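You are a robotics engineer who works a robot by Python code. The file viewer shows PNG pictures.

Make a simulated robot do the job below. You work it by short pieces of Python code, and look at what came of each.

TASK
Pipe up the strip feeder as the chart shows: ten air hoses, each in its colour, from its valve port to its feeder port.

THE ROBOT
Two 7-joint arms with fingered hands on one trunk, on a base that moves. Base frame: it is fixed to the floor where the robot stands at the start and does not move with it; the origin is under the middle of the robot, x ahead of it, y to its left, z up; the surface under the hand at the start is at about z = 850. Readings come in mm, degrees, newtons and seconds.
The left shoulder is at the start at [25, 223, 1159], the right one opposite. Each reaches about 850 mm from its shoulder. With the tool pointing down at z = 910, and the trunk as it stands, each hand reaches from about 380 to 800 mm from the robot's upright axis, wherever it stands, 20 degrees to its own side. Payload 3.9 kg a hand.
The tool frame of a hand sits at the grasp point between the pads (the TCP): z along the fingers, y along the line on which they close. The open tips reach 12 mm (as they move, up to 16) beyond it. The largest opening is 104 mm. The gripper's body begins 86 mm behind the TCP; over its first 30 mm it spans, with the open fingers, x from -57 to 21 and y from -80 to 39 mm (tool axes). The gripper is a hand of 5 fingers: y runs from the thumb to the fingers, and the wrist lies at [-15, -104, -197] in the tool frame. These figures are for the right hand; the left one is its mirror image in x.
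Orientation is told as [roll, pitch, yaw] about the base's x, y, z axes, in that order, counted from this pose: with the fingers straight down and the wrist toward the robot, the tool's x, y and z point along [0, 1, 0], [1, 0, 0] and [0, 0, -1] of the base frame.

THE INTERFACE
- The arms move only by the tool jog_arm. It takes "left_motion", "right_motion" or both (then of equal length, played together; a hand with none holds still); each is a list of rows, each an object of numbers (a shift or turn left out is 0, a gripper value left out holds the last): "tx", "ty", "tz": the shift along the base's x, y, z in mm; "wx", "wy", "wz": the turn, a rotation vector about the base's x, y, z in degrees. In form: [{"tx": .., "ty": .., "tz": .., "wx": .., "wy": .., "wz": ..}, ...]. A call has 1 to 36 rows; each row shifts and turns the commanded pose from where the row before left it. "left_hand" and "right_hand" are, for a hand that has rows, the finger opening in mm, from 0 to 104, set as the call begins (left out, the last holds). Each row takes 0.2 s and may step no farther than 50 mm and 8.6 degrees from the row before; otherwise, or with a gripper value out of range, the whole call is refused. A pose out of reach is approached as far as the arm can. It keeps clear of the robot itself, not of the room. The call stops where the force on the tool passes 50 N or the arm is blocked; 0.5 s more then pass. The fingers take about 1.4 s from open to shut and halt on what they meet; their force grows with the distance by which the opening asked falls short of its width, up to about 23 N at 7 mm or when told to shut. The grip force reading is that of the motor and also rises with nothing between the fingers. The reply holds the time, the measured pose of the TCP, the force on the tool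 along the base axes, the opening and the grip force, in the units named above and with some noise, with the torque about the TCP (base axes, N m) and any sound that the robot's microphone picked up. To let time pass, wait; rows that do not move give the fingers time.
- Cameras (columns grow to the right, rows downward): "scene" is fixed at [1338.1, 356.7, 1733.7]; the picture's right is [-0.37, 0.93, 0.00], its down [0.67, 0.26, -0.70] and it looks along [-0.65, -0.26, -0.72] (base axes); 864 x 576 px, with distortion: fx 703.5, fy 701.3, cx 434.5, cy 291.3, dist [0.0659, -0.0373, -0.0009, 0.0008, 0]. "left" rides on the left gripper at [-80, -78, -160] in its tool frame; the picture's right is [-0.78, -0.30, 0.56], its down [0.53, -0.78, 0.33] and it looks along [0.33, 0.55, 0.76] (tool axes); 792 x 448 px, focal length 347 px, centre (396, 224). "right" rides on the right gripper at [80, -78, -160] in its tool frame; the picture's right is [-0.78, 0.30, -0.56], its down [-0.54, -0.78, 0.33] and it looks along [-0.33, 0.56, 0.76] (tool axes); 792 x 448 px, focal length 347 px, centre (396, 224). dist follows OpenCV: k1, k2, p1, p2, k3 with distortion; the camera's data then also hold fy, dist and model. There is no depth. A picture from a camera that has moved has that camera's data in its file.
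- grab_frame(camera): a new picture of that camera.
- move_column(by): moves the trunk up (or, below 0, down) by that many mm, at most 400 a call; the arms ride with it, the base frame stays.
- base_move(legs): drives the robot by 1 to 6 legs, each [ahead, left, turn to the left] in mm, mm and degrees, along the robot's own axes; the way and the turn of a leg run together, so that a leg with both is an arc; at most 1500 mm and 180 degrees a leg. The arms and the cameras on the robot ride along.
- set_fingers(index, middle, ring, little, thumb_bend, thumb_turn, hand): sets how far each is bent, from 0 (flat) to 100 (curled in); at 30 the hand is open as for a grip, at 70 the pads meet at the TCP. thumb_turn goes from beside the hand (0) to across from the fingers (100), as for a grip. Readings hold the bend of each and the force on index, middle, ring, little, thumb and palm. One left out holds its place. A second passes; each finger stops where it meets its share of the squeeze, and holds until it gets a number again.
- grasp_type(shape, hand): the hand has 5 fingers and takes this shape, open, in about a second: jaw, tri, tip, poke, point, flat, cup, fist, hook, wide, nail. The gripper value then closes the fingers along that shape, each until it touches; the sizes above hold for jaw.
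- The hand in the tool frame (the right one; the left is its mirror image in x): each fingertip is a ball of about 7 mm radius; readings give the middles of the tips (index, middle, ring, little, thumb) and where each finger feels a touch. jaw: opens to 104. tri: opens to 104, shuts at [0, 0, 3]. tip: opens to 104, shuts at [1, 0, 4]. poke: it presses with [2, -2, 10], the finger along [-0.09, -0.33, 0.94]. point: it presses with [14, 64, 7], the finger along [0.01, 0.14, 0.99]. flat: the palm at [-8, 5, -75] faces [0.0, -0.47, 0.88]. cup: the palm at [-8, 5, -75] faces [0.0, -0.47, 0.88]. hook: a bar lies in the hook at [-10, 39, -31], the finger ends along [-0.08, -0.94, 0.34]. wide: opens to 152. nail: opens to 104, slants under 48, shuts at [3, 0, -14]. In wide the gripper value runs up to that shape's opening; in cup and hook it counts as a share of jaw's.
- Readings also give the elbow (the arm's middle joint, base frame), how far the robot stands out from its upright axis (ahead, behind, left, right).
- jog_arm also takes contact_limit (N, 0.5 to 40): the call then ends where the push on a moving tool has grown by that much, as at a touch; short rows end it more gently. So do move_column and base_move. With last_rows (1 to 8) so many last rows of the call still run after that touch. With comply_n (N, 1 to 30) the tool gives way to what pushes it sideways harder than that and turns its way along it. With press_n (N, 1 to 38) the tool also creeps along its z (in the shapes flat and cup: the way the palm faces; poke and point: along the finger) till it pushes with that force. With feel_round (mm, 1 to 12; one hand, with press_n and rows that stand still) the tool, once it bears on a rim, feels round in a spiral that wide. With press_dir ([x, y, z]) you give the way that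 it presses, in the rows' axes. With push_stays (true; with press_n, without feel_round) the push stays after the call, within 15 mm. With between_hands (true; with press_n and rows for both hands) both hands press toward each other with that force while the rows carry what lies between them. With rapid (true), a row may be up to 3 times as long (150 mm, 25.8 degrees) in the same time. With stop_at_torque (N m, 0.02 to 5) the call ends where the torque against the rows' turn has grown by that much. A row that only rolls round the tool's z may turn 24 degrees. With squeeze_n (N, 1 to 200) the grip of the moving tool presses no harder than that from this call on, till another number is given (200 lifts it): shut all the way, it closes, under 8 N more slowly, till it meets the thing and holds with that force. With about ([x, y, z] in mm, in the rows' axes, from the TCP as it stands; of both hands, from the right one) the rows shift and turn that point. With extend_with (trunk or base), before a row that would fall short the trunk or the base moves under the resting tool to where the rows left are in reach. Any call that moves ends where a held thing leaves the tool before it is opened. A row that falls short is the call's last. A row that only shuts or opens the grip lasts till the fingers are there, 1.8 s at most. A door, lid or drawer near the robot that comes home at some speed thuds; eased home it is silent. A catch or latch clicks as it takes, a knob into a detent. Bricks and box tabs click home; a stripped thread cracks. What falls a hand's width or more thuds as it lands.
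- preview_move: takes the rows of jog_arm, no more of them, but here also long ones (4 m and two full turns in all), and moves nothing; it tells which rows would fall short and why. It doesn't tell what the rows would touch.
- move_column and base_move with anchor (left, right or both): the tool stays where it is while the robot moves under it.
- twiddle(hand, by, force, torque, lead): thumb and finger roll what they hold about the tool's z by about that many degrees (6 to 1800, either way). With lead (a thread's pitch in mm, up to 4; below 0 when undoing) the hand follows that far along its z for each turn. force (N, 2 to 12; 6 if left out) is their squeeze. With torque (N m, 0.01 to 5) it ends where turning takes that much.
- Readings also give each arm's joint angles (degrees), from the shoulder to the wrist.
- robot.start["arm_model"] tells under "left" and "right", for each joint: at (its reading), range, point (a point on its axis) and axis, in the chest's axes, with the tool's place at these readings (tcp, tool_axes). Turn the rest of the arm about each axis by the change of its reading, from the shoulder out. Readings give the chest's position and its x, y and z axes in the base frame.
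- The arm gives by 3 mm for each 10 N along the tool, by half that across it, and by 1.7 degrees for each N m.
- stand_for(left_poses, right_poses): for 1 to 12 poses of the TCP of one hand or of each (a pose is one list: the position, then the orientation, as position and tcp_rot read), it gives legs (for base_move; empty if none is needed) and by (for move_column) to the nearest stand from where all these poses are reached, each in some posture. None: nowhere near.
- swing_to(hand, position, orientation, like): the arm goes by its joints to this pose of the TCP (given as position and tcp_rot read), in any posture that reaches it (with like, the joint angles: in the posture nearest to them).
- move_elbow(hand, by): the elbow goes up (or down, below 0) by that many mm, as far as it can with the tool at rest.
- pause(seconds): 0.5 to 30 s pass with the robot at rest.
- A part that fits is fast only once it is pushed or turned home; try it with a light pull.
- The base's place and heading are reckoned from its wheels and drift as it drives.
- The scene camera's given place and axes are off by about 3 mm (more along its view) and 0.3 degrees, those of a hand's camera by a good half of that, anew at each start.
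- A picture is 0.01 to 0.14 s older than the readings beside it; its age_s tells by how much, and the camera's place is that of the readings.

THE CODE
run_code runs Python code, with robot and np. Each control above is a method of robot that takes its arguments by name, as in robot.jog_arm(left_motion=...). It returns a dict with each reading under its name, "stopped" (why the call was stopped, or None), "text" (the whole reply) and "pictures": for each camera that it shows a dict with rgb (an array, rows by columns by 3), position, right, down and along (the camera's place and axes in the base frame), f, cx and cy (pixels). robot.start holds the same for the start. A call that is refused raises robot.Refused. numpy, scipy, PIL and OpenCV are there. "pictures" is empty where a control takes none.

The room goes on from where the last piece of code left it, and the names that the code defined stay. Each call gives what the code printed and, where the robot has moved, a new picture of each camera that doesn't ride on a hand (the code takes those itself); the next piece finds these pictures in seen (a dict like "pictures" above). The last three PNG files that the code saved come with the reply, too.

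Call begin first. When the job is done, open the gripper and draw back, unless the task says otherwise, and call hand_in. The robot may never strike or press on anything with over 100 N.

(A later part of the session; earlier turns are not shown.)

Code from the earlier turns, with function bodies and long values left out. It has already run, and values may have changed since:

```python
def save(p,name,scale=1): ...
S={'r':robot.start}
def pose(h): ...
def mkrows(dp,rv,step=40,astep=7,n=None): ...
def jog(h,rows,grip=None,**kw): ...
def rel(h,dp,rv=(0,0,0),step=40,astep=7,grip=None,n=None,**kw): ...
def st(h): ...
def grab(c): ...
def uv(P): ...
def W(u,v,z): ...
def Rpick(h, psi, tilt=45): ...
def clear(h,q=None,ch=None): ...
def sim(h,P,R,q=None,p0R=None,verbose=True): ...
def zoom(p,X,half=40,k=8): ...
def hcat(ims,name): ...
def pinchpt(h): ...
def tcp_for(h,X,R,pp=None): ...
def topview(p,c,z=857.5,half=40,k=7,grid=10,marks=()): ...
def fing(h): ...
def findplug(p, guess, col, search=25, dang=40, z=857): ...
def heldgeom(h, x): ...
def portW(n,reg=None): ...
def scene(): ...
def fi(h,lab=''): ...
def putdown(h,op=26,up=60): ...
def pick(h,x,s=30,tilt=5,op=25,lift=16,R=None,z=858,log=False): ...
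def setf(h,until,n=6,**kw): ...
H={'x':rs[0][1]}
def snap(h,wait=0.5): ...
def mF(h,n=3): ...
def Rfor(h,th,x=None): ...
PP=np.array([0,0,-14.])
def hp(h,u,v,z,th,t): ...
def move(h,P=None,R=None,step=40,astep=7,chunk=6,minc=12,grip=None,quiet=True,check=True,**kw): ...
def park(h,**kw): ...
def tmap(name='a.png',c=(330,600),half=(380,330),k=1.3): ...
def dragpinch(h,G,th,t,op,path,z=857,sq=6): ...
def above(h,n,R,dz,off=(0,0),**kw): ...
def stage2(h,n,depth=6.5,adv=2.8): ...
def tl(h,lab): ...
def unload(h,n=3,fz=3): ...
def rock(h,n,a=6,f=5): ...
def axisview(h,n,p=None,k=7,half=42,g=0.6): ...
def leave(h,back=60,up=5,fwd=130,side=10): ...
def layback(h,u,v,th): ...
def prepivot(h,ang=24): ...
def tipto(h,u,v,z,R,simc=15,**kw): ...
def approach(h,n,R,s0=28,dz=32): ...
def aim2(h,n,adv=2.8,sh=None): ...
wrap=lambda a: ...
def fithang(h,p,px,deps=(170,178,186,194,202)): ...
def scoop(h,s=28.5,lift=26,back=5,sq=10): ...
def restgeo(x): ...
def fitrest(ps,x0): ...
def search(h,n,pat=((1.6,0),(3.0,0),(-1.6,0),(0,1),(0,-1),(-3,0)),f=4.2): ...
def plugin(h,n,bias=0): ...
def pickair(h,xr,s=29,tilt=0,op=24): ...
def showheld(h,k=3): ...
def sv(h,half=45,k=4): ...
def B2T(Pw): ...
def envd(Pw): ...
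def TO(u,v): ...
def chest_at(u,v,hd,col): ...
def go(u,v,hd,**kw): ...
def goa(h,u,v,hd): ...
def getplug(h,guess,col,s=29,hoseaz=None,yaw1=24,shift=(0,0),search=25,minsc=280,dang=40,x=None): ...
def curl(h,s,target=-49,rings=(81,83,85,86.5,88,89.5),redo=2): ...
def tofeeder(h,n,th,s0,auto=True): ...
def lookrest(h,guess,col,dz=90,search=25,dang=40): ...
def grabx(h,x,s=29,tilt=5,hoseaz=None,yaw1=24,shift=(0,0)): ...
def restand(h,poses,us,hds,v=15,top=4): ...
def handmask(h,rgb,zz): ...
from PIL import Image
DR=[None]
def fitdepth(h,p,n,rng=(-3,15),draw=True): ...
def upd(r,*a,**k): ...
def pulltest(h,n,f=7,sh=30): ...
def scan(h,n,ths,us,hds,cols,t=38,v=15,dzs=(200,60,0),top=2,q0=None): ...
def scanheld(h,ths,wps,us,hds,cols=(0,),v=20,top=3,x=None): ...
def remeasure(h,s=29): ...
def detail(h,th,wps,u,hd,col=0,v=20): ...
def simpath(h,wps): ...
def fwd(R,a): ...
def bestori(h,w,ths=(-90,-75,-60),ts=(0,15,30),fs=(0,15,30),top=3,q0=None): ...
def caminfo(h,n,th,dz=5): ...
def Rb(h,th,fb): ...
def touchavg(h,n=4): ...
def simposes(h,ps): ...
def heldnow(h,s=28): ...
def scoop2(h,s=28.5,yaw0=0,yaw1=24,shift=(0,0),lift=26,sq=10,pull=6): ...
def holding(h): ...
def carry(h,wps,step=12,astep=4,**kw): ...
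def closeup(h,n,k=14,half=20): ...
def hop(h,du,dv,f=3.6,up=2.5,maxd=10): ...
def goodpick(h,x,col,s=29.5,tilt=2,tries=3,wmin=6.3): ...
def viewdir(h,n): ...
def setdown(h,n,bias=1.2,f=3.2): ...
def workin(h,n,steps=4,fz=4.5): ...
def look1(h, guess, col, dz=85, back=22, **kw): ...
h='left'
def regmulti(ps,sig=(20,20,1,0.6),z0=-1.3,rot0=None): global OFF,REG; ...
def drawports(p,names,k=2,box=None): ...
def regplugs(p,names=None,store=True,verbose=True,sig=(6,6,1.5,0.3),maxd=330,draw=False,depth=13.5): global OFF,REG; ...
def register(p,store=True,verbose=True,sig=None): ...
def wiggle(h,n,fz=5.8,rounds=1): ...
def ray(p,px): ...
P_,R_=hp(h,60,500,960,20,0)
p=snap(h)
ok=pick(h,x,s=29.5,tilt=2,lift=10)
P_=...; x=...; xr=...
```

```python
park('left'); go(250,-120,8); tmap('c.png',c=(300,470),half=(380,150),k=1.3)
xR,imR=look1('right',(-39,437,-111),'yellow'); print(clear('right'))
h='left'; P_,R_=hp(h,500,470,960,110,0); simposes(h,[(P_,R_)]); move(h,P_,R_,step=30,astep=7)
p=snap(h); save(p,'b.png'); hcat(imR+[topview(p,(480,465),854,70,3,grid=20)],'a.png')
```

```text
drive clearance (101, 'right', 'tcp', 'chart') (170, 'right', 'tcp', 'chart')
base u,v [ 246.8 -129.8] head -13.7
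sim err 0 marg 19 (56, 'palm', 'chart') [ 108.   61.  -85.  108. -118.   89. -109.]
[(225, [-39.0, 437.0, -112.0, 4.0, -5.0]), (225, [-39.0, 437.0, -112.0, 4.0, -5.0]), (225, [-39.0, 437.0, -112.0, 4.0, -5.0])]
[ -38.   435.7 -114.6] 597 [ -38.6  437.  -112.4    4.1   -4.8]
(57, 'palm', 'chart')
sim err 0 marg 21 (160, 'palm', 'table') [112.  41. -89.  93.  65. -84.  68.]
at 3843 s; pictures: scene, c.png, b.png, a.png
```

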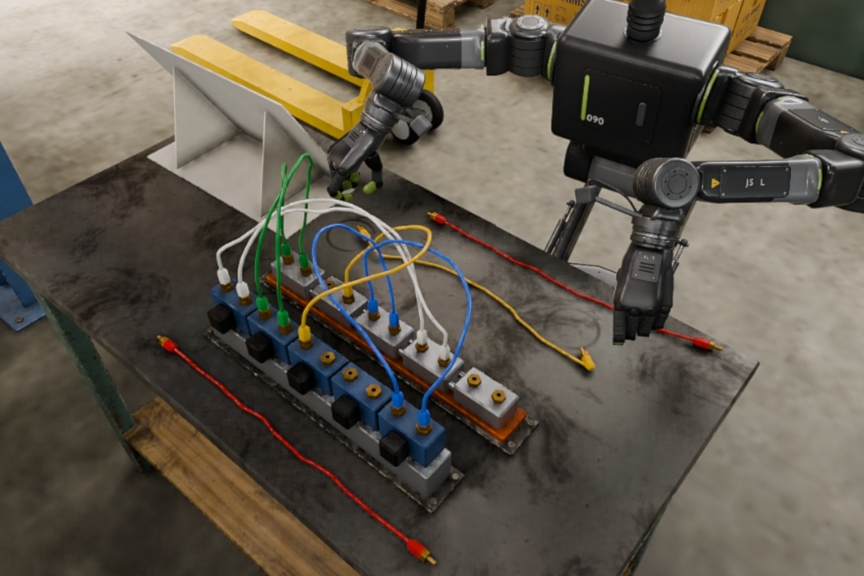

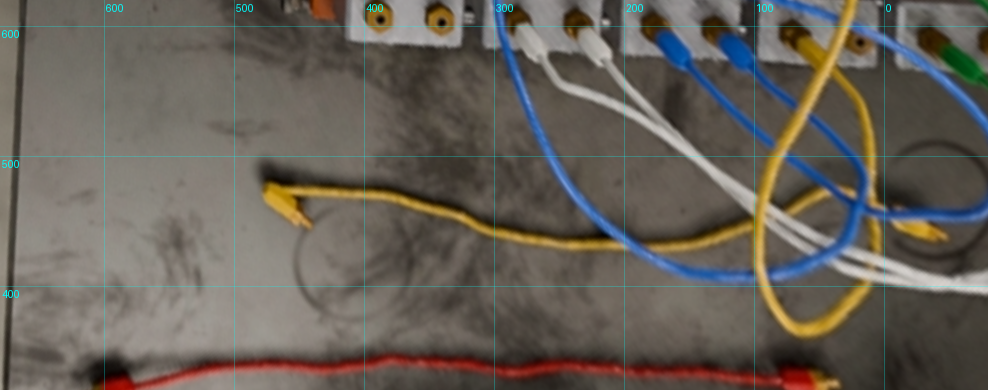

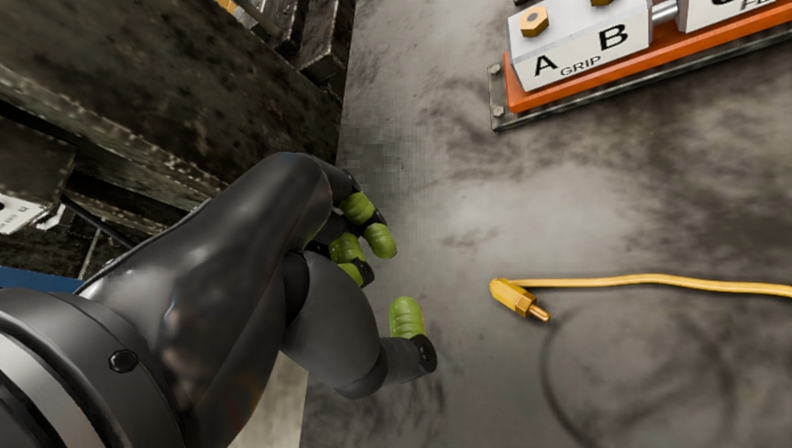

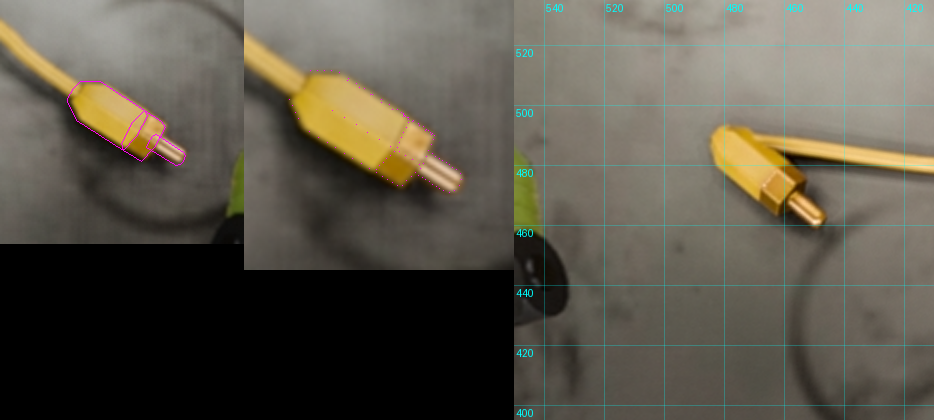

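```python
p1=p; P_,R_=hp(h,490,480,945,50,0); move(h,P_,R_,step=20,astep=7); p2=snap(h)
x,sc,im=findplug(p2,(447,460,-130),'yellow'); xr,ims=fitrest([p1,p2],x); print(x,xr); hcat([im]+ims+[topview(p2,(470,470),854,50,3,grid=20)],'a.png')
tip,a,_=restgeo(xr); print(uv(tip),uv(a))
simposes(h,[hp(h,452,464,864,50,0),hp(h,478,440,866,0,0),hp(h,515,450,866,-40,0),hp(h,545,470,866,-65,0)])
```

```text
[(177, [445.0, 460.0, -128.0, 0.0, 50.0]), (177, [445.0, 460.0, -128.0, 0.0, 50.0]), (176, [445.0, 460.0, -128.0, -1.0, 50.0])]
[ 443.3  459.4 -129.3] [ 445.4  460.3 -128.1    0.3   49.6]
[445.4 460.3 856.9] [-0.8 -0.6 -0. ]
sim err 0 marg 56 (64, 'palm', 'table') [ 99.  44. -87.  87.  90. -55.  -2.]
sim err 0 marg 30 (64, 'palm', 'table') [ 91.  37. -70.  65. 111. -85. -67.]
sim err 0 marg 0 (66, 'palm', 'table') [  99.   17.  -78.   23.  110. -115. -121.]
sim err 35 marg 0 (67, 'palm', 'table') [ 102.   14.  -85.   19.  103. -115. -149.]
at 3846 s; pictures: scene, a.png
```

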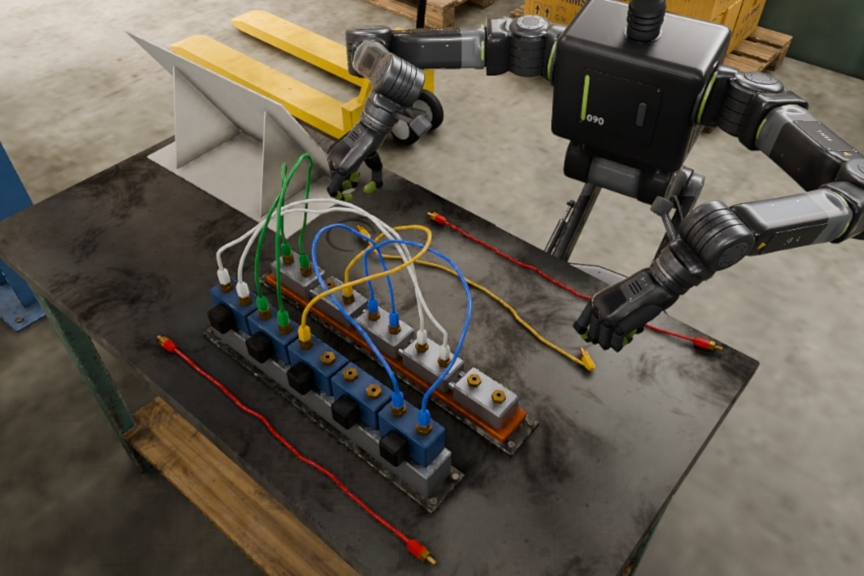

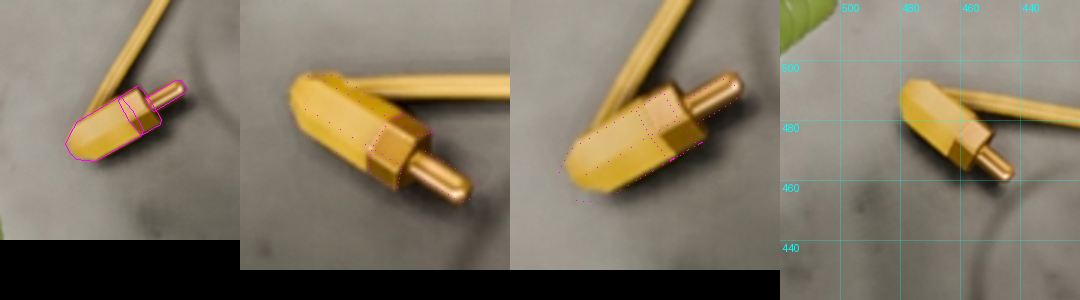

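```python
okR=pick('right',xR[:3],s=28,R=Rpick('right',xR[2],0),lift=16); print(okR,clear('right'))
if okR:
    R=Rpick('right',-95,0); move('right',tcp_for('right',W(-10,450,876),R),R,step=8,astep=4)
    dragpinch('left',(449.5,463.5),52,0,11,[(470,446,868,10),(500,440,868,-15),(528,450,868,-22)],z=858,sq=8)
    P_,R_=hp('left',540,470,950,110,0); move('left',P_,R_,step=20,astep=8)
    p=snap('left'); save(p,'b.png'); topview(p,(510,465),854,70,4,grid=20).save('a.png')
```

```text
idx [  3.4   9.6 -12.5] mid [ -8.8  -2.2 -59. ] thumb [  2.3 -12.8 -15.8] touch [[1.4, 5.9, -9.9], None, None, None, [1.5, -8.2, -12.0]] ff [20.8, 0.1, 0.1, 0.1, 19.0, 0.0] w 6.8 F [0.0, 1.0, 0.6] pos [-16.  448.  859.2]
True (65, 'palm', 'chart')
  idx [ -4.3   5.8 -14.2] mid [  7.8  -2.3 -58.5] thumb [ -3.3 -10.2 -15.4] touch [[-3.2, 0.9, -12.6], None, None, None, [-2.8, -5.1, -12.4]] ff [6.1, 0.0, 0.1, 0.0, 5.4, 0.0] w 2.3 F [-0.1, 0.2, 0.2] pos [452.3 465.4 849.1]
at 3881 s; pictures: scene, b.png, a.png
```

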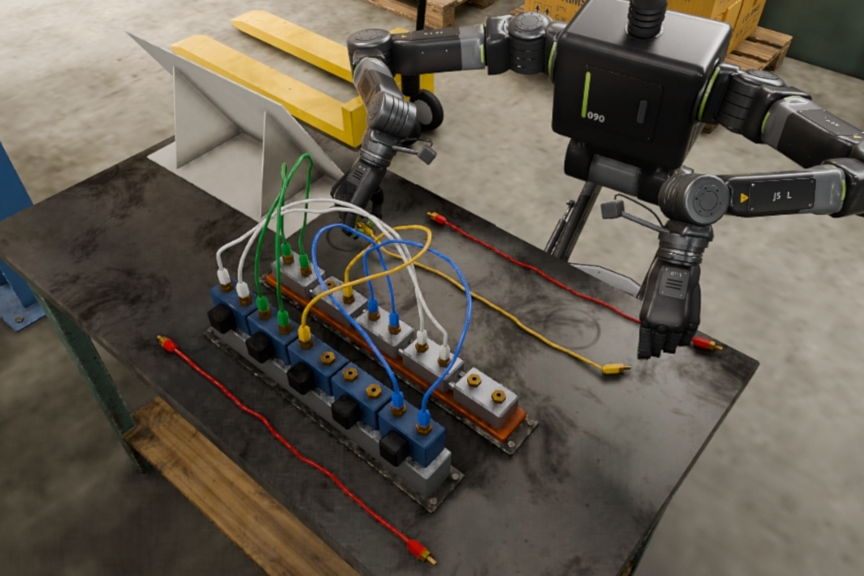

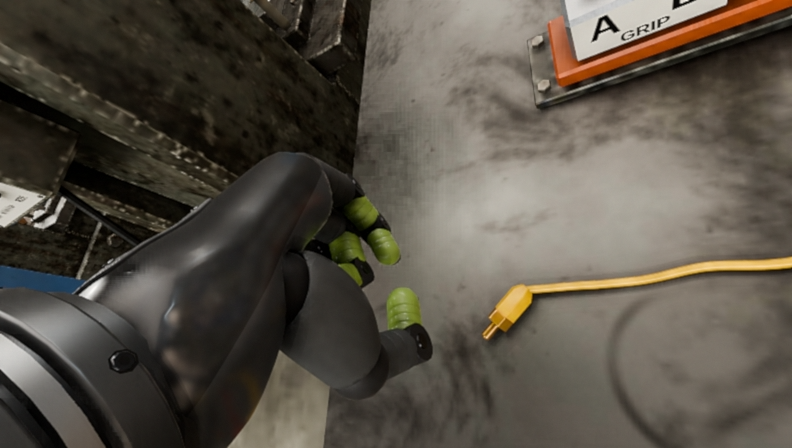

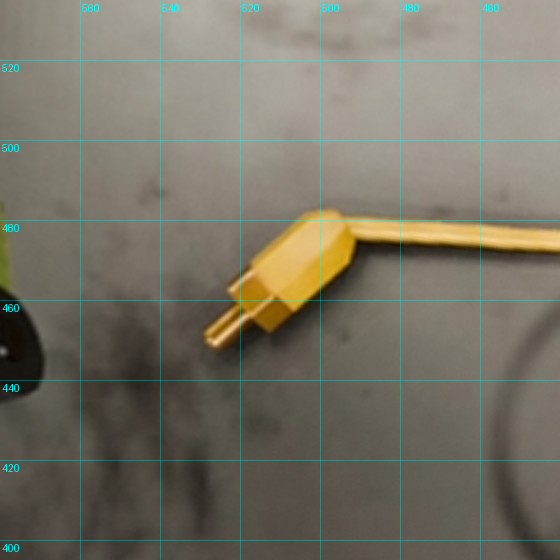

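```python
x,sc,im=findplug(p,(528,449,130),'yellow'); xL,ims=fitrest([p],x); print(x,xL)
okL=pick('left',xL[:3],s=28,R=Rpick('left',xL[2],0),lift=16); print(okL)
def pullstraight(f=6):
    F0=mF('left',3); log=[]
    for i in range(24):
        r=jog('left',mkrows(W(3 if not log or log[-1]>-1 else 1.5,0,0),(0,0,0),n=1)+[{}]*2); F=uv(np.array(r['left_mean force'])-F0); log.append(round(float(F[0]),1))
        if F[0]<-f or r['stopped']: break
    print(log); fing('left'); fing('right')
if okL:
    R=Rpick('left',110,0); move('left',tcp_for('left',W(510,462,876),R),R,step=8,astep=4)
    R=Rpick('left',85,0); move('left',tcp_for('left',W(512,455,876),R),R,step=8,astep=4)
    R=Rpick('right',-92,0); move('right',tcp_for('right',W(-5,450,876),R),R,step=8,astep=4)
    pullstraight(6)
    hcat([Image.fromarray(snap('left')['rgb'][130:380,330:580]).resize((500,500)),Image.fromarray(snap('right')['rgb'][130:380,230:480]).resize((500,500))],'a.png')
```

```text
[(229, [527.0, 449.0, 131.0, 2.0, 5.0]), (229, [527.0, 449.0, 131.0, 2.0, 5.0]), (229, [527.0, 449.0, 131.0, 2.0, 5.0])]
[527.6 448.8 128.8] [527.  449.2 130.7   2.2   5.4]
  idx [ -4.8   9.8 -13.2] mid [  8.3  -1.9 -58.3] thumb [ -1.8 -12.2 -15.8] touch [[-2.3, 6.0, -12.7], None, None, None, [-1.8, -8.7, -13.9]] ff [19.8, 0.0, 0.1, 0.0, 20.0, 0.1] w 6.6 F [0.2, 0.9, 0.4] pos [508.2 466.4 857.7]
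True
[-0.0, -0.8, -1.5, -2.1, -2.5, -3.1, -4.2, -5.4, -6.4]
  idx [ -4.1   9.9 -12.7] mid [  8.4  -2.  -59.1] thumb [ -1.  -12.8 -14.7] touch [[-1.6, 4.8, -12.9], None, None, None, [-3.1, -8.1, -14.3]] ff [22.1, 0.1, 0.0, 0.0, 21.3, 0.1] w 6.5 F [-1.3, -6.4, -1.3] pos [531.2 457.2 861.4]
  idx [  3.9  10.2 -12.7] mid [ -8.8  -2.2 -59. ] thumb [  3.8 -13.4 -14.6] touch [[1.5, 5.2, -8.4], None, None, None, [2.5, -9.3, -12.1]] ff [22.5, 0.0, 0.1, 0.0, 20.8, 0.0] w 6.4 F [1.2, 5.8, -0.6] pos [ -7.1 452.6 862.2]
at 3905 s; pictures: scene, a.png
```

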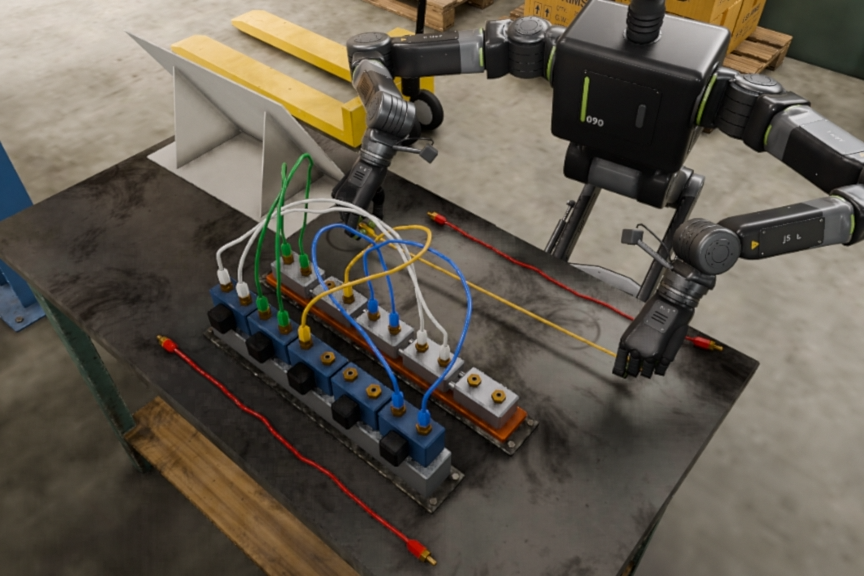

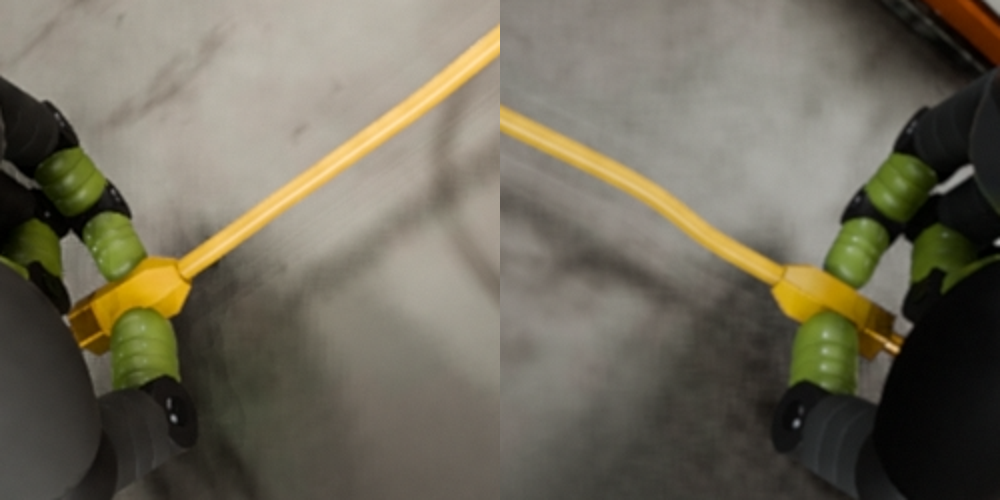

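```python
jog('left',mkrows(W(-3,0,0),(0,0,0),n=1)+[{}]*2)
for a_ in (-20,22):
    P,R=pose('left'); ab=[float(a) for a in R@(pinchpt('left')+np.array([-17,0,0]))]
    jog('left',mkrows((0,0,0),(0,0,a_),5,4)+[{}]*2,about=ab,contact_limit=4)
jog('left',mkrows(W(-6,0,0),(0,0,0),3)+[{}])
rows=mkrows(W(55,-10,0),(0,0,0),6); upd(robot.jog_arm(left_motion=rows,right_motion=rows)); fing('left'); fing('right')
putdown('right',up=80); putdown('left',up=80); park('right'); park('left')
go(80,5,-5); h='left'
x,xr=lookrest(h,(20,445,-90),'yellow'); save(S['lastp'],'b.png'); print(clear(h))
```

```text
idx [ -4.4   9.6 -13.4] mid [  8.4  -2.  -59.1] thumb [ -2.7 -13.1 -14.8] touch [[-1.9, 4.3, -12.5], None, None, None, [-3.0, -9.7, -14.1]] ff [22.0, 0.0, 0.1, 0.0, 21.9, 0.1] w 6.6 F [-0.1, -0.7, -0.1] pos [580.  445.1 861.8]
  idx [  2.8   9.8 -13. ] mid [ -8.8  -2.2 -59. ] thumb [  3.8 -13.4 -14.6] touch [[-0.2, 4.6, -8.7], None, None, None, [1.9, -8.8, -10.9]] ff [23.0, 0.0, 0.0, 0.0, 21.6, 0.0] w 6.1 F [1.1, 0.3, -0.7] pos [ 45.3 442.7 862.3]
STOPPED: stopped in row 7 (right hand): the force on the tool changed by as much as was asked; the commanded pose now lies on the row's line, as far along as the tool got
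STOPPED: stopped in row 8 (left hand): the force on the tool changed by as much as was asked; the commanded pose now lies on the row's line, as far along as the tool got
drive clearance (157, 'right', 'tcp', 'chart') (96, 'right', 'tcp', 'chart')
base u,v [ 249.9 -129.1] head -26.1
base u,v [ 70.7 -19.3] head -26.1
[(217, [31.0, 437.0, -106.0, 5.0, 1.0]), (217, [31.0, 437.0, -106.0, 5.0, 1.0]), (217, [31.0, 437.0, -106.0, 5.0, 1.0])]
flat [  31.1  437.3 -106.1] 830 rest [  30.8  437.2 -106.3    4.7    1.2]
(126, 'cam', 'chart')
at 3938 s; pictures: scene, a.png, b.png
```

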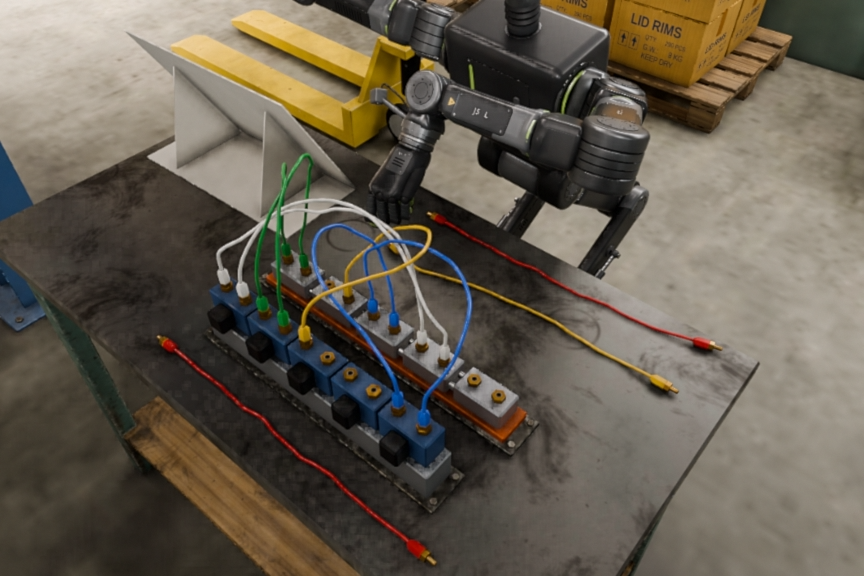

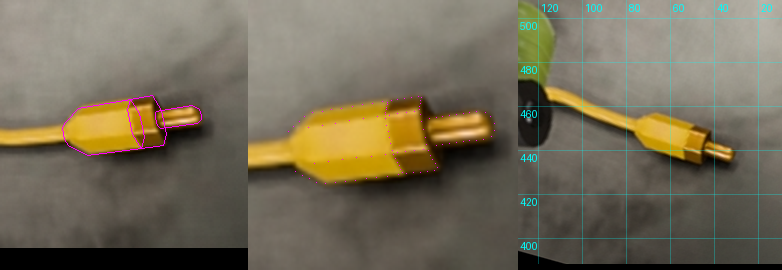

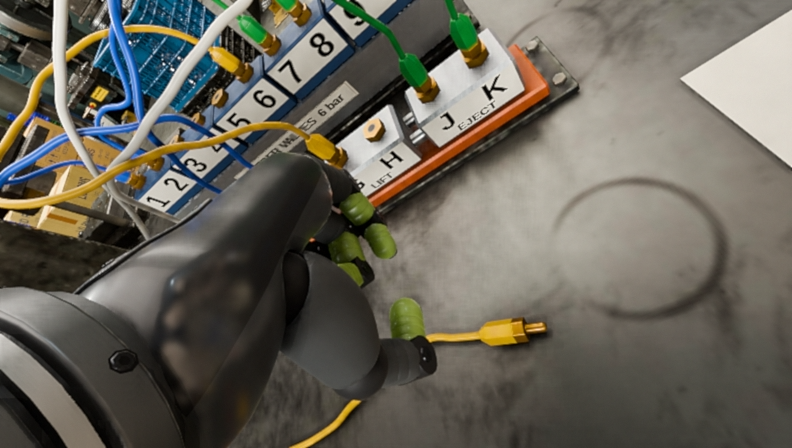

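```python
regplugs(S['lastp'],sig=(15,15,1.2,0.6),maxd=380); regplugs(S['lastp'],sig=(15,15,1.2,0.6),maxd=380); drawports(S['lastp'],['G','H','J','K','6','7'],k=2,box=(180,0,560,220)).save('b.png')
ok,x=goodpick(h,xr[:3],'yellow',tilt=3)
if ok:
    ok=scoop2(h,29.5,yaw0=4); hcat([sv(h,k=3),showheld(h)],'a.png'); print(ok,H['x']); fi(h); print(clear(h))
```

```text
regplugs [-42.7  -9.6  -0.4  -3.7] {'6': 222, '7': 223, 'D': 33, 'E': 26, 'F': 20, 'G': 219, 'J': 209, 'K': 208} {'H': [0.2, -0.2]}
regplugs [-42.8  -9.7  -0.2  -3.8] {'6': 222, '7': 223, 'D': 33, 'E': 26, 'F': 19, 'G': 219, 'J': 207, 'K': 208} {'H': [0.1, -0.2]}
  idx [ -2.4  10.5 -14.1] mid [  8.4  -1.6 -58.7] thumb [ -3.1 -13.6 -14.9] touch [[-1.9, 4.9, -11.6], None, None, None, [-1.5, -8.7, -12.2]] ff [19.5, 0.0, 0.1, 0.1, 19.7, 0.0] w 7.4 F [0.3, 0.3, -0.4] pos [ 59.8 447.6 851.4]
w 7.4 pin [ -1.9  -2.2 -11.1]
held [-5.0, 3.0, -7.0, 28.0, -64.0, 12.0, 53.0] 192 [72.0, 100.0, 78.0, 60.0, 54.0, 98.0] [10.8, 0.0, 0.0, 0.0, 11.3, 0.0] [[25.2, -7.8, -15.3], [43.9, 21.9, -11.7]]
held [-4.0, 0.0, -7.0, 28.0, -54.0, 9.0, 57.0] 208 [73.0, 100.0, 79.0, 78.0, 50.0, 100.0] [9.4, 0.0, 0.1, 0.0, 9.3, 0.0] [[23.5, -10.1, -17.4], [36.8, -5.9, -23.1]]
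 ring 81.5 [80.0, 81.0] ff 10.0 9.7 x [-4.0, 0.0, -7.0, 28.0, -53.0, 8.0, 59.0] 204
 ring 83 [82.0, 83.0] ff 8.4 9.4 x [-4.0, 0.0, -6.0, 27.0, -48.0, 8.0, 58.0] 209
True [ -4.    0.2  -6.2  26.8 -47.6   7.5  57.7]
 [73.0, 100.0, 82.0, 83.0, 50.0, 100.0] idx [ -2.7  11.1 -10.8] mid [  8.4  -1.6 -58.7] th [ -4.6 -13.  -11.2] ff [8.4, 0.0, 0.0, 0.0, 9.4, 0.1] [[-4.5, 6.3, -4.6], None, None, None, [-3.8, -8.5, -7.0]] None
(72, 'cam', 'chart')
at 3973 s; pictures: scene, b.png, a.png
```

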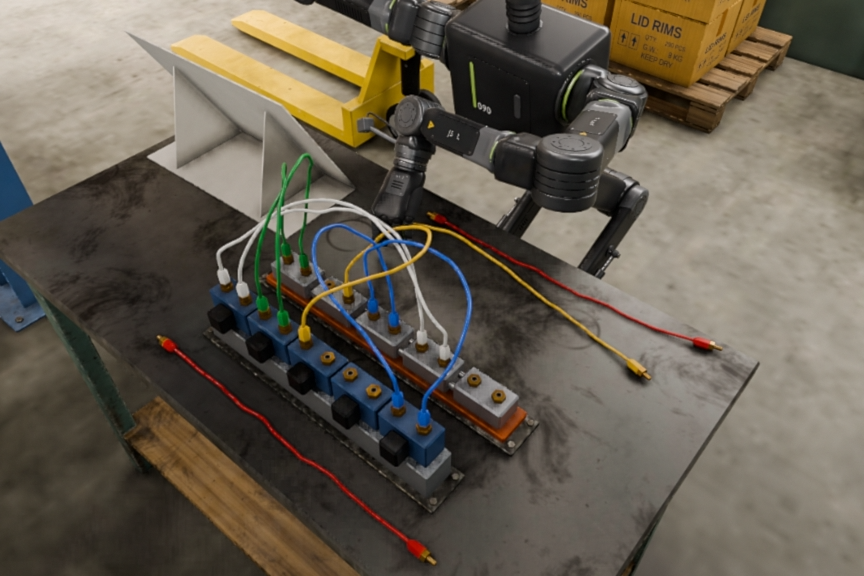

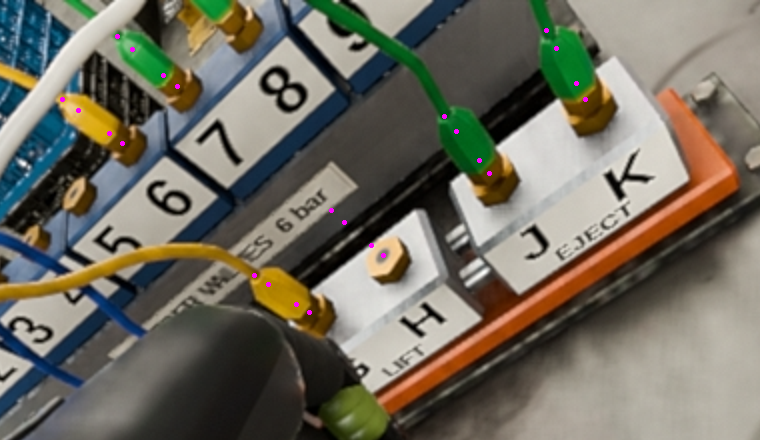

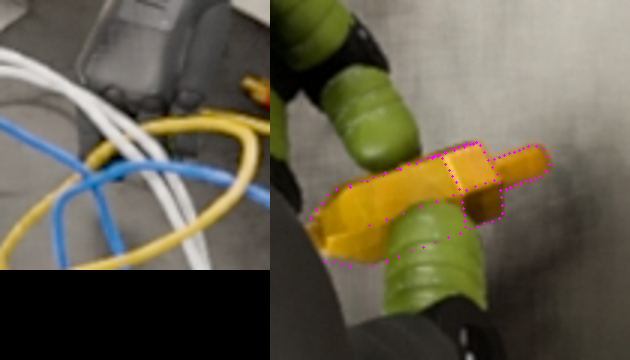

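```python
pu=uv(portW('H')); R=Rfor(h,58); print(pu)
wps=[(60,470,890,Rpick(h,80,10)),(62,495,905,Rpick(h,62,30)),(pu[0],pu[1]-105,965,R)]
ok=carry(h,wps); heldnow(h,28); p=snap(h); register(p); save(p,'c.png')
if ok:
    R=Rfor(h,58); sim(h,portW('H')-R@heldgeom(h,H['x'])[0],R)
    above(h,'H',R,42,(0,-40),step=10,astep=3,check=False,contact_limit=5); fi(h); register(snap(h))
    sc=approach(h,'H',R,28); print(clear(h))
```

```text
[ 67.9 629.1 917.1]
[ 60 470 890] ff 8.4 9.4 gap 24.2 (108, 'cam', 'chart')
[ 62 495 905] ff 8.4 9.3 gap 24.2 (100, 'cam', 'chart')
[ 68. 524. 965.] ff 8.6 9.1 gap 24.2 (86, 'cam', 'chart')
held [-4.0, 0.0, -6.0, 27.0, -45.0, 8.0, 57.0] 189 [73.0, 100.0, 82.0, 83.0, 50.0, 100.0] [8.6, 0.1, 0.0, 0.1, 9.1, 0.0] [[24.7, -14.5, -24.0], [34.0, -12.8, -33.7]]
regplugs [-44.8 -10.7  -2.1  -3.8] {'G': 212, 'J': 216, 'K': 212} {'H': [-0.2, -0.1]}
sim err 0 marg 26 (65, 'cam', 'chart') [ 119.   13. -106.   82.   59.  -83.   29.]
 [73.0, 100.0, 82.0, 83.0, 50.0, 100.0] idx [ -2.7  11.1 -10.8] mid [  8.4  -1.6 -58.7] th [ -4.6 -13.  -11.2] ff [8.6, 0.0, 0.0, 0.1, 9.2, 0.0] [[-3.6, 7.3, -4.9], None, None, None, [-4.1, -7.9, -7.1]] None
regplugs [-45.   -9.8  -1.2  -3.8] {'10': 145, '9': 112, 'E': 205, 'F': 196, 'G': 212, 'J': 214, 'K': 210} {'H': [-0.2, -0.2]}
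reg2 failed
regplugs [-44.6  -9.2  -1.4  -4. ] {'10': 200, '7': 45, '8': 53, '9': 77, 'E': 217, 'F': 208, 'G': 219, 'J': 217, 'K': 212} {'H': [-0.3, -0.3]}
pin [-3.9 -0.2 -6. ] held [ -3.8   0.4  -6.1  27.  -45.2   6.6  58.1] score 201 tip-port [ 0.7 -1.2 31.1] lean [ 0.6 -0.8]
 [73.0, 100.0, 82.0, 83.0, 50.0, 100.0] idx [ -2.7  11.1 -10.8] mid [  8.4  -1.6 -58.7] th [ -4.6 -13.  -11.2] ff [8.6, 0.1, 0.0, 0.1, 9.1, 0.1] [[-4.0, 7.6, -5.2], None, None, None, [-3.4, -8.5, -7.0]] None
regplugs [-43.9  -9.3  -1.2  -4. ] {'10': 215, '7': 34, '8': 43, '9': 34, 'F': 214, 'G': 197, 'J': 210, 'K': 210} {'H': [-0.3, -0.2]}
pin [-3.9 -0.2 -6. ] held [ -3.7   0.   -6.   27.1 -45.2   7.3  57.3] score 197 tip-port [-0.   0.1 14.7] lean [-0.4  0.9]
(64, 'cam', 'chart')
at 3990 s; pictures: scene, c.png, a.png, b.png
```

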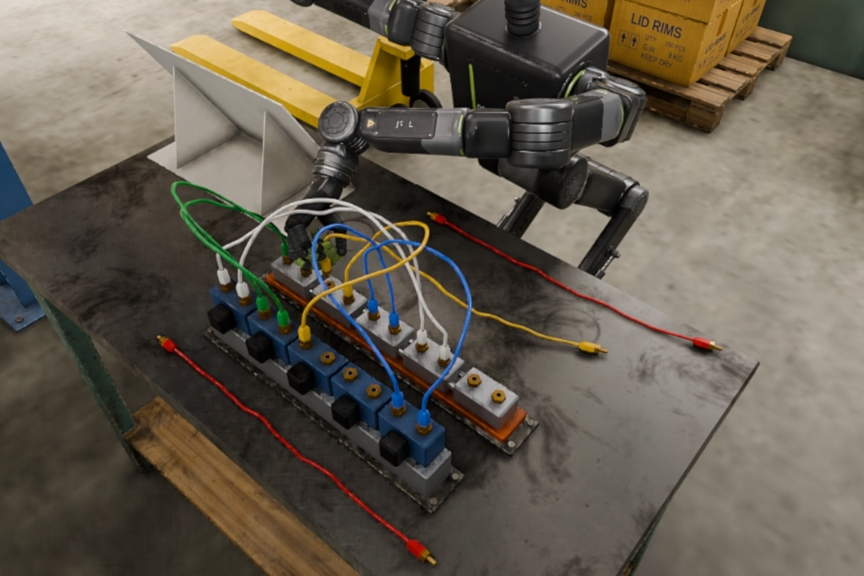

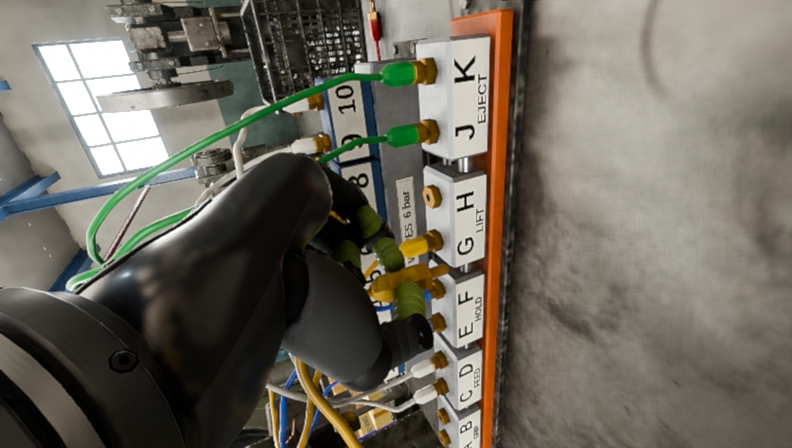

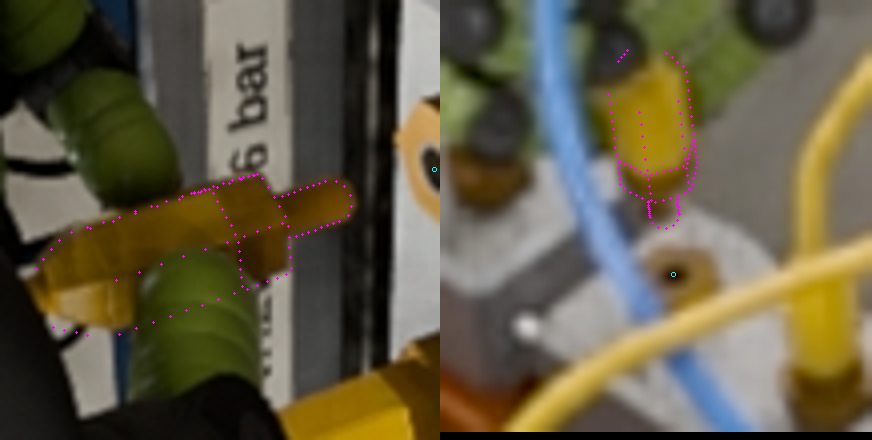

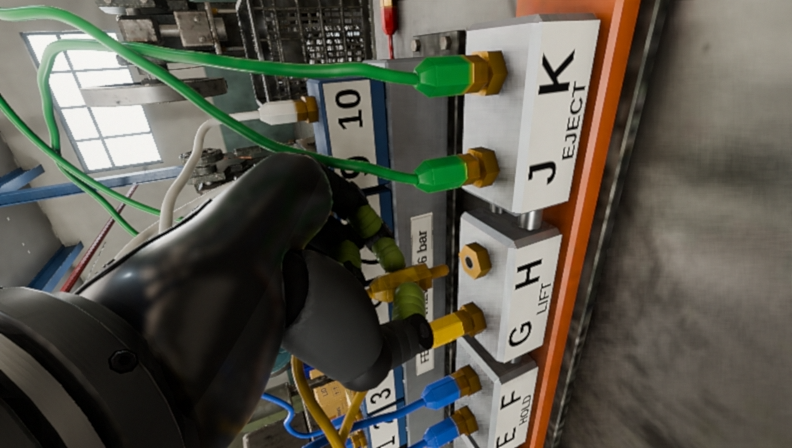

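```python
d=setdown(h,'H',bias=2.3)
if d>3: d=wiggle(h,'H',fz=6)
```

```text
regplugs [-45.9  -8.9  -1.2  -4.2] {'10': 215, '7': 23, '8': 34, '9': 33, 'F': 217, 'G': 184, 'J': 212, 'K': 211} {'H': [-0.3, -0.3]}
pin [-3.9 -0.2 -6. ] held [ -3.6   0.3  -6.   27.2 -43.3   7.6  57. ] score 198 tip-port [2.3 2.5 7.1] lean [1.3 1.4]
regplugs [-46.5  -9.7  -1.9  -4.1] {'10': 210, '6': 41, '7': 26, '8': 27, '9': 39, 'F': 217, 'G': 168, 'J': 212, 'K': 210} {'3': [0.8, -4.3], 'H': [-0.3, -0.2]}
pin [-3.9 -0.2 -6. ] held [ -3.7   0.4  -6.   27.1 -45.1   6.4  58.2] score 192 tip-port [0.3 1.6 4. ] lean [-0.6 -2.1]
went down 10.5 from 4.0 [-0.2 -1.   4.7]
regplugs [-45.3  -9.9  -1.6  -4.2] {'10': 194, '6': 46, '7': 21, '8': 27, '9': 51, 'F': 213, 'G': 137, 'J': 218, 'K': 206} {}
H depth 3.6 lean 2.4 score 176
 [73.0, 100.0, 82.0, 83.0, 50.0, 100.0] idx [ -2.7  11.1 -10.8] mid [  8.4  -1.6 -58.7] th [ -4.  -13.1 -11. ] ff [8.7, 0.0, 0.0, 0.0, 10.3, 0.0] [[-2.7, 7.2, -6.1], None, None, None, [-2.9, -7.3, -5.9]] None
   [-0.6 -0.4  4.7] 9.2 10.0
   [-1.2 -0.7  5.9] 9.0 10.5
   [0.1 0.1 5.3] 8.9 10.4
   [-0.3 -1.2  6.2] 9.5 9.8
   [-0.4  0.2  6.4] 8.9 10.4
   [-0.7 -0.1  5.1] 8.7 10.2
regplugs [-46.3  -8.8  -1.6  -4.2] {'10': 204, '6': 53, '7': 20, '8': 27, '9': 55, 'F': 205, 'G': 138, 'J': 220, 'K': 204} {}
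H depth 5.1 lean 2.8 score 168
at 4010 s; pictures: scene, a.png, b.png
```

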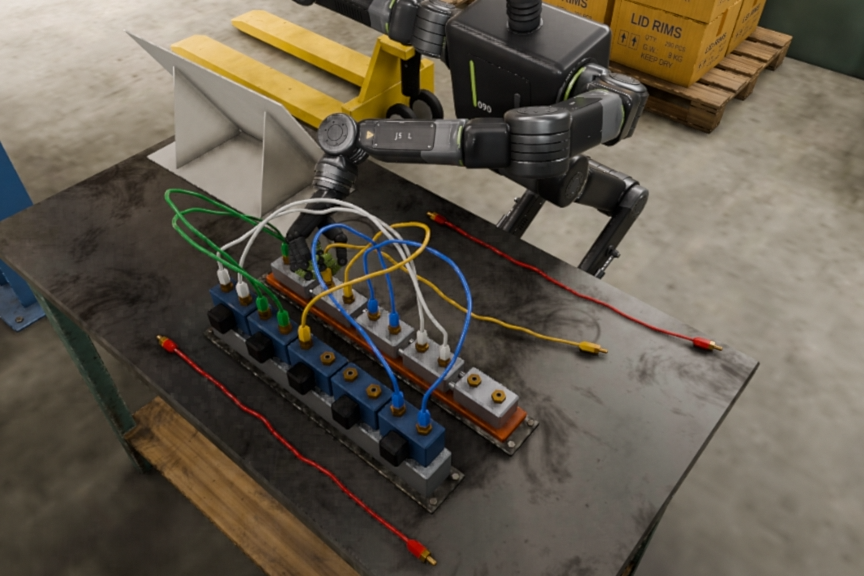

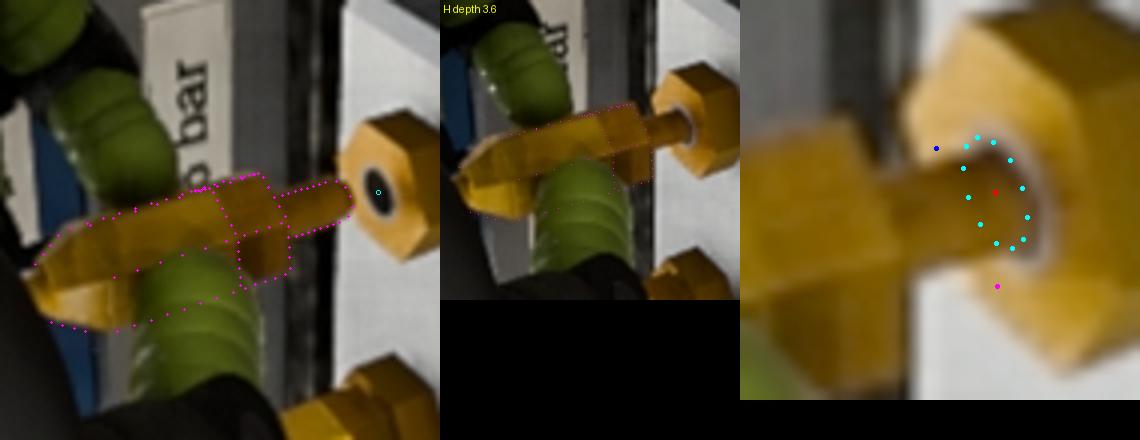

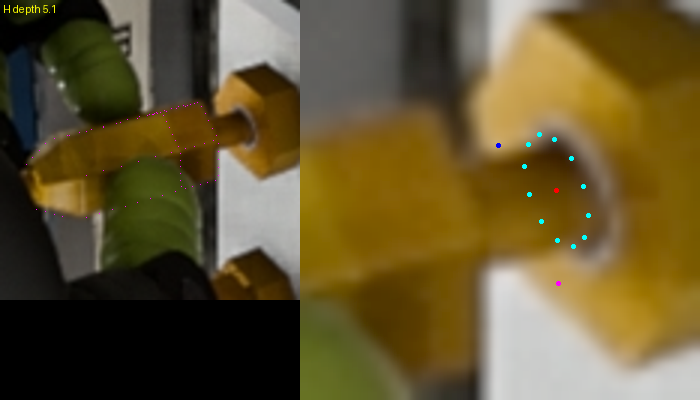

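```python
d=wiggle(h,'H',fz=6.8)
q=scene(); a1=zoom(q,portW('H')+[0,0,45],40,7)[0]
setf(h,lambda f:f[2][1]>14,n=4,ring=56,little=54); fi(h)
q=scene(); a2=zoom(q,portW('H')+[0,0,45],40,7)[0]; hcat([a1,a2],'a.png'); save(snap(h),'c.png'); print(uv(mF(h,3)-H['F0']))
```

```text
[-0.1 -0.7  6.4] 9.3 10.0
   [-0.6 -0.2  6.5] 9.0 10.3
   [ 0.7 -1.4  4.8] 9.6 9.4
   [-0.1 -1.7  6.1] 9.9 9.2
   [-1.5  0.4  6.7] 8.3 10.4
   [ 0.1 -0.5  7.2] 9.0 10.0
regplugs [-45.8  -8.7  -1.4  -4.2] {'10': 190, '6': 55, '7': 22, '8': 26, '9': 55, 'F': 216, 'G': 100, 'J': 218, 'K': 210} {}
H depth 7.2 lean 2.1 score 162
 [73.0, 100.0, 58.0, 64.0, 50.0, 99.0] idx [-2.7 12.2 -9.2] mid [  8.4  -1.6 -58.7] th [ -4.8 -10.3 -10.5] ff [10.1, 0.1, 0.1, 0.0, 12.9, 0.1] [[-2.2, 8.6, -4.7], None, None, None, [-2.1, -6.2, -8.9]] None
[ 0.  -2.4  7. ]
at 4021 s; pictures: scene, b.png, a.png, c.png
```

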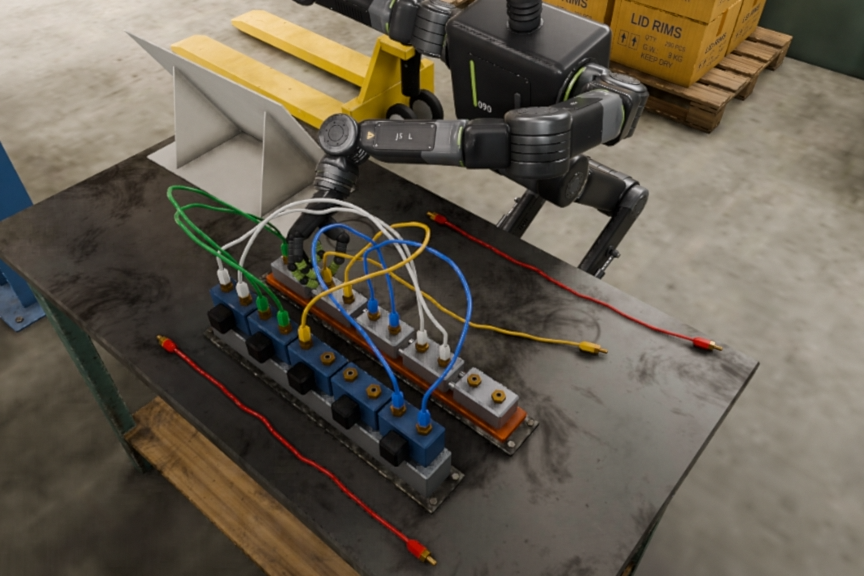

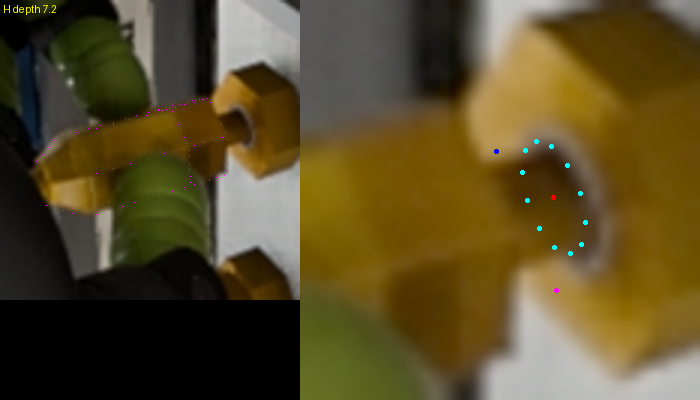

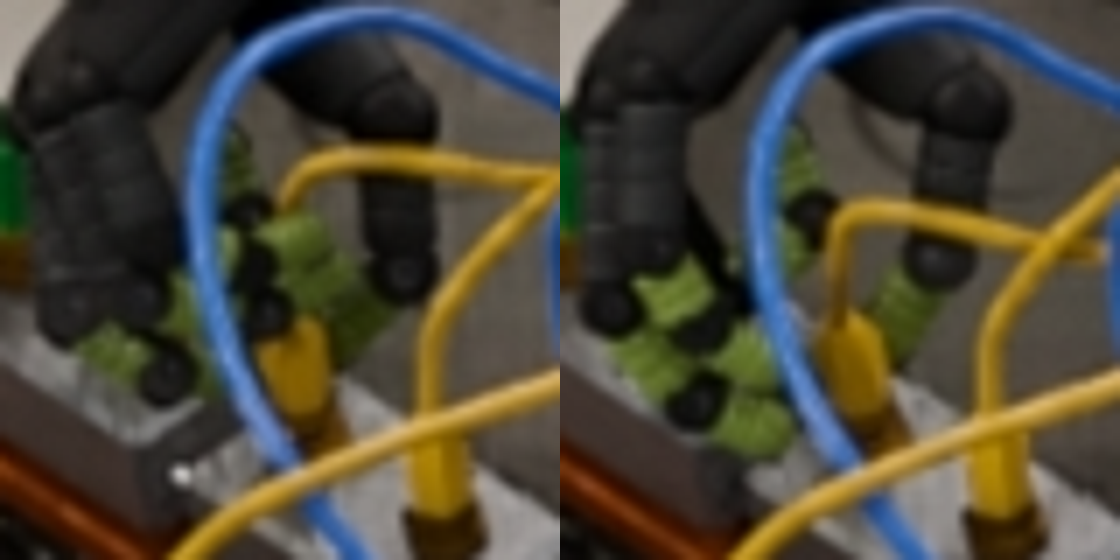

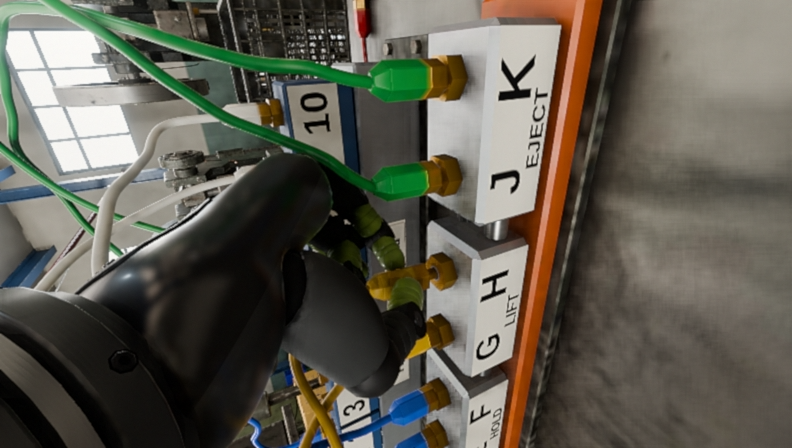

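```python
import types
DR[0]=(1,10)
d2,im=stage2(h,'H',7)
print(d2)
try:
    im.save('a.png')
except Exception as e:
    print(type(im),e)
```

```text
H depth 6.9 lean -3.2 score 203
pinch error [ 0.1 -1.9 -0.8]
6.887509831491333
at 4030 s; pictures: scene, a.png
```

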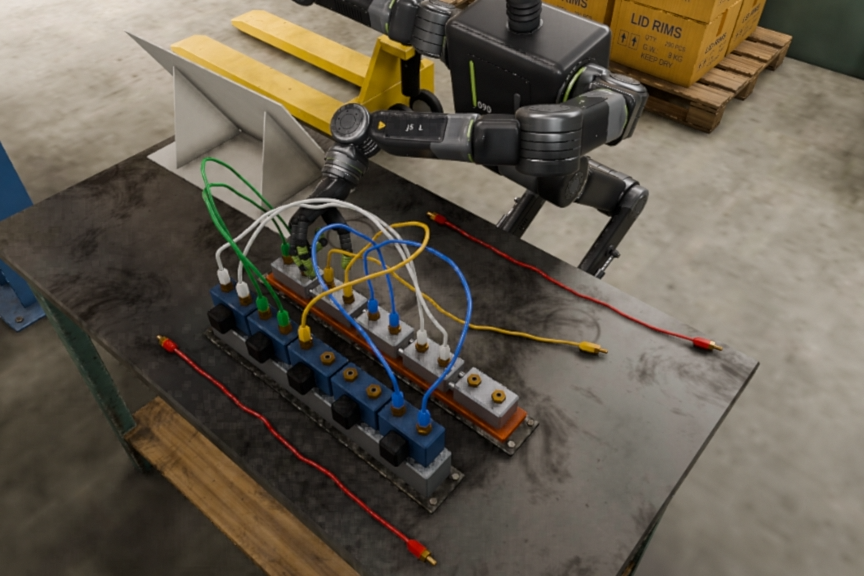

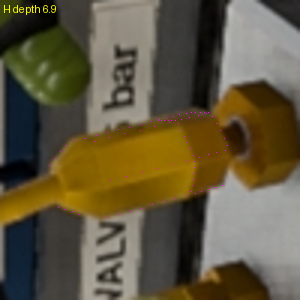

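```python
DR[0]=(4,15)
r_=aim2(h,'H')
print(r_ if not isinstance(r_,tuple) else r_[0])
try:
    if isinstance(r_,tuple): r_[1].save('a.png')
except Exception as e: print(e)
p=grab(h); save(p,'b.png')
```

```text
H depth 6.6 lean -2.9 score 207
pinch error [-0.1  0.9 -0.1]
6.638323981490398
at 4031 s; pictures: scene, a.png, b.png
```

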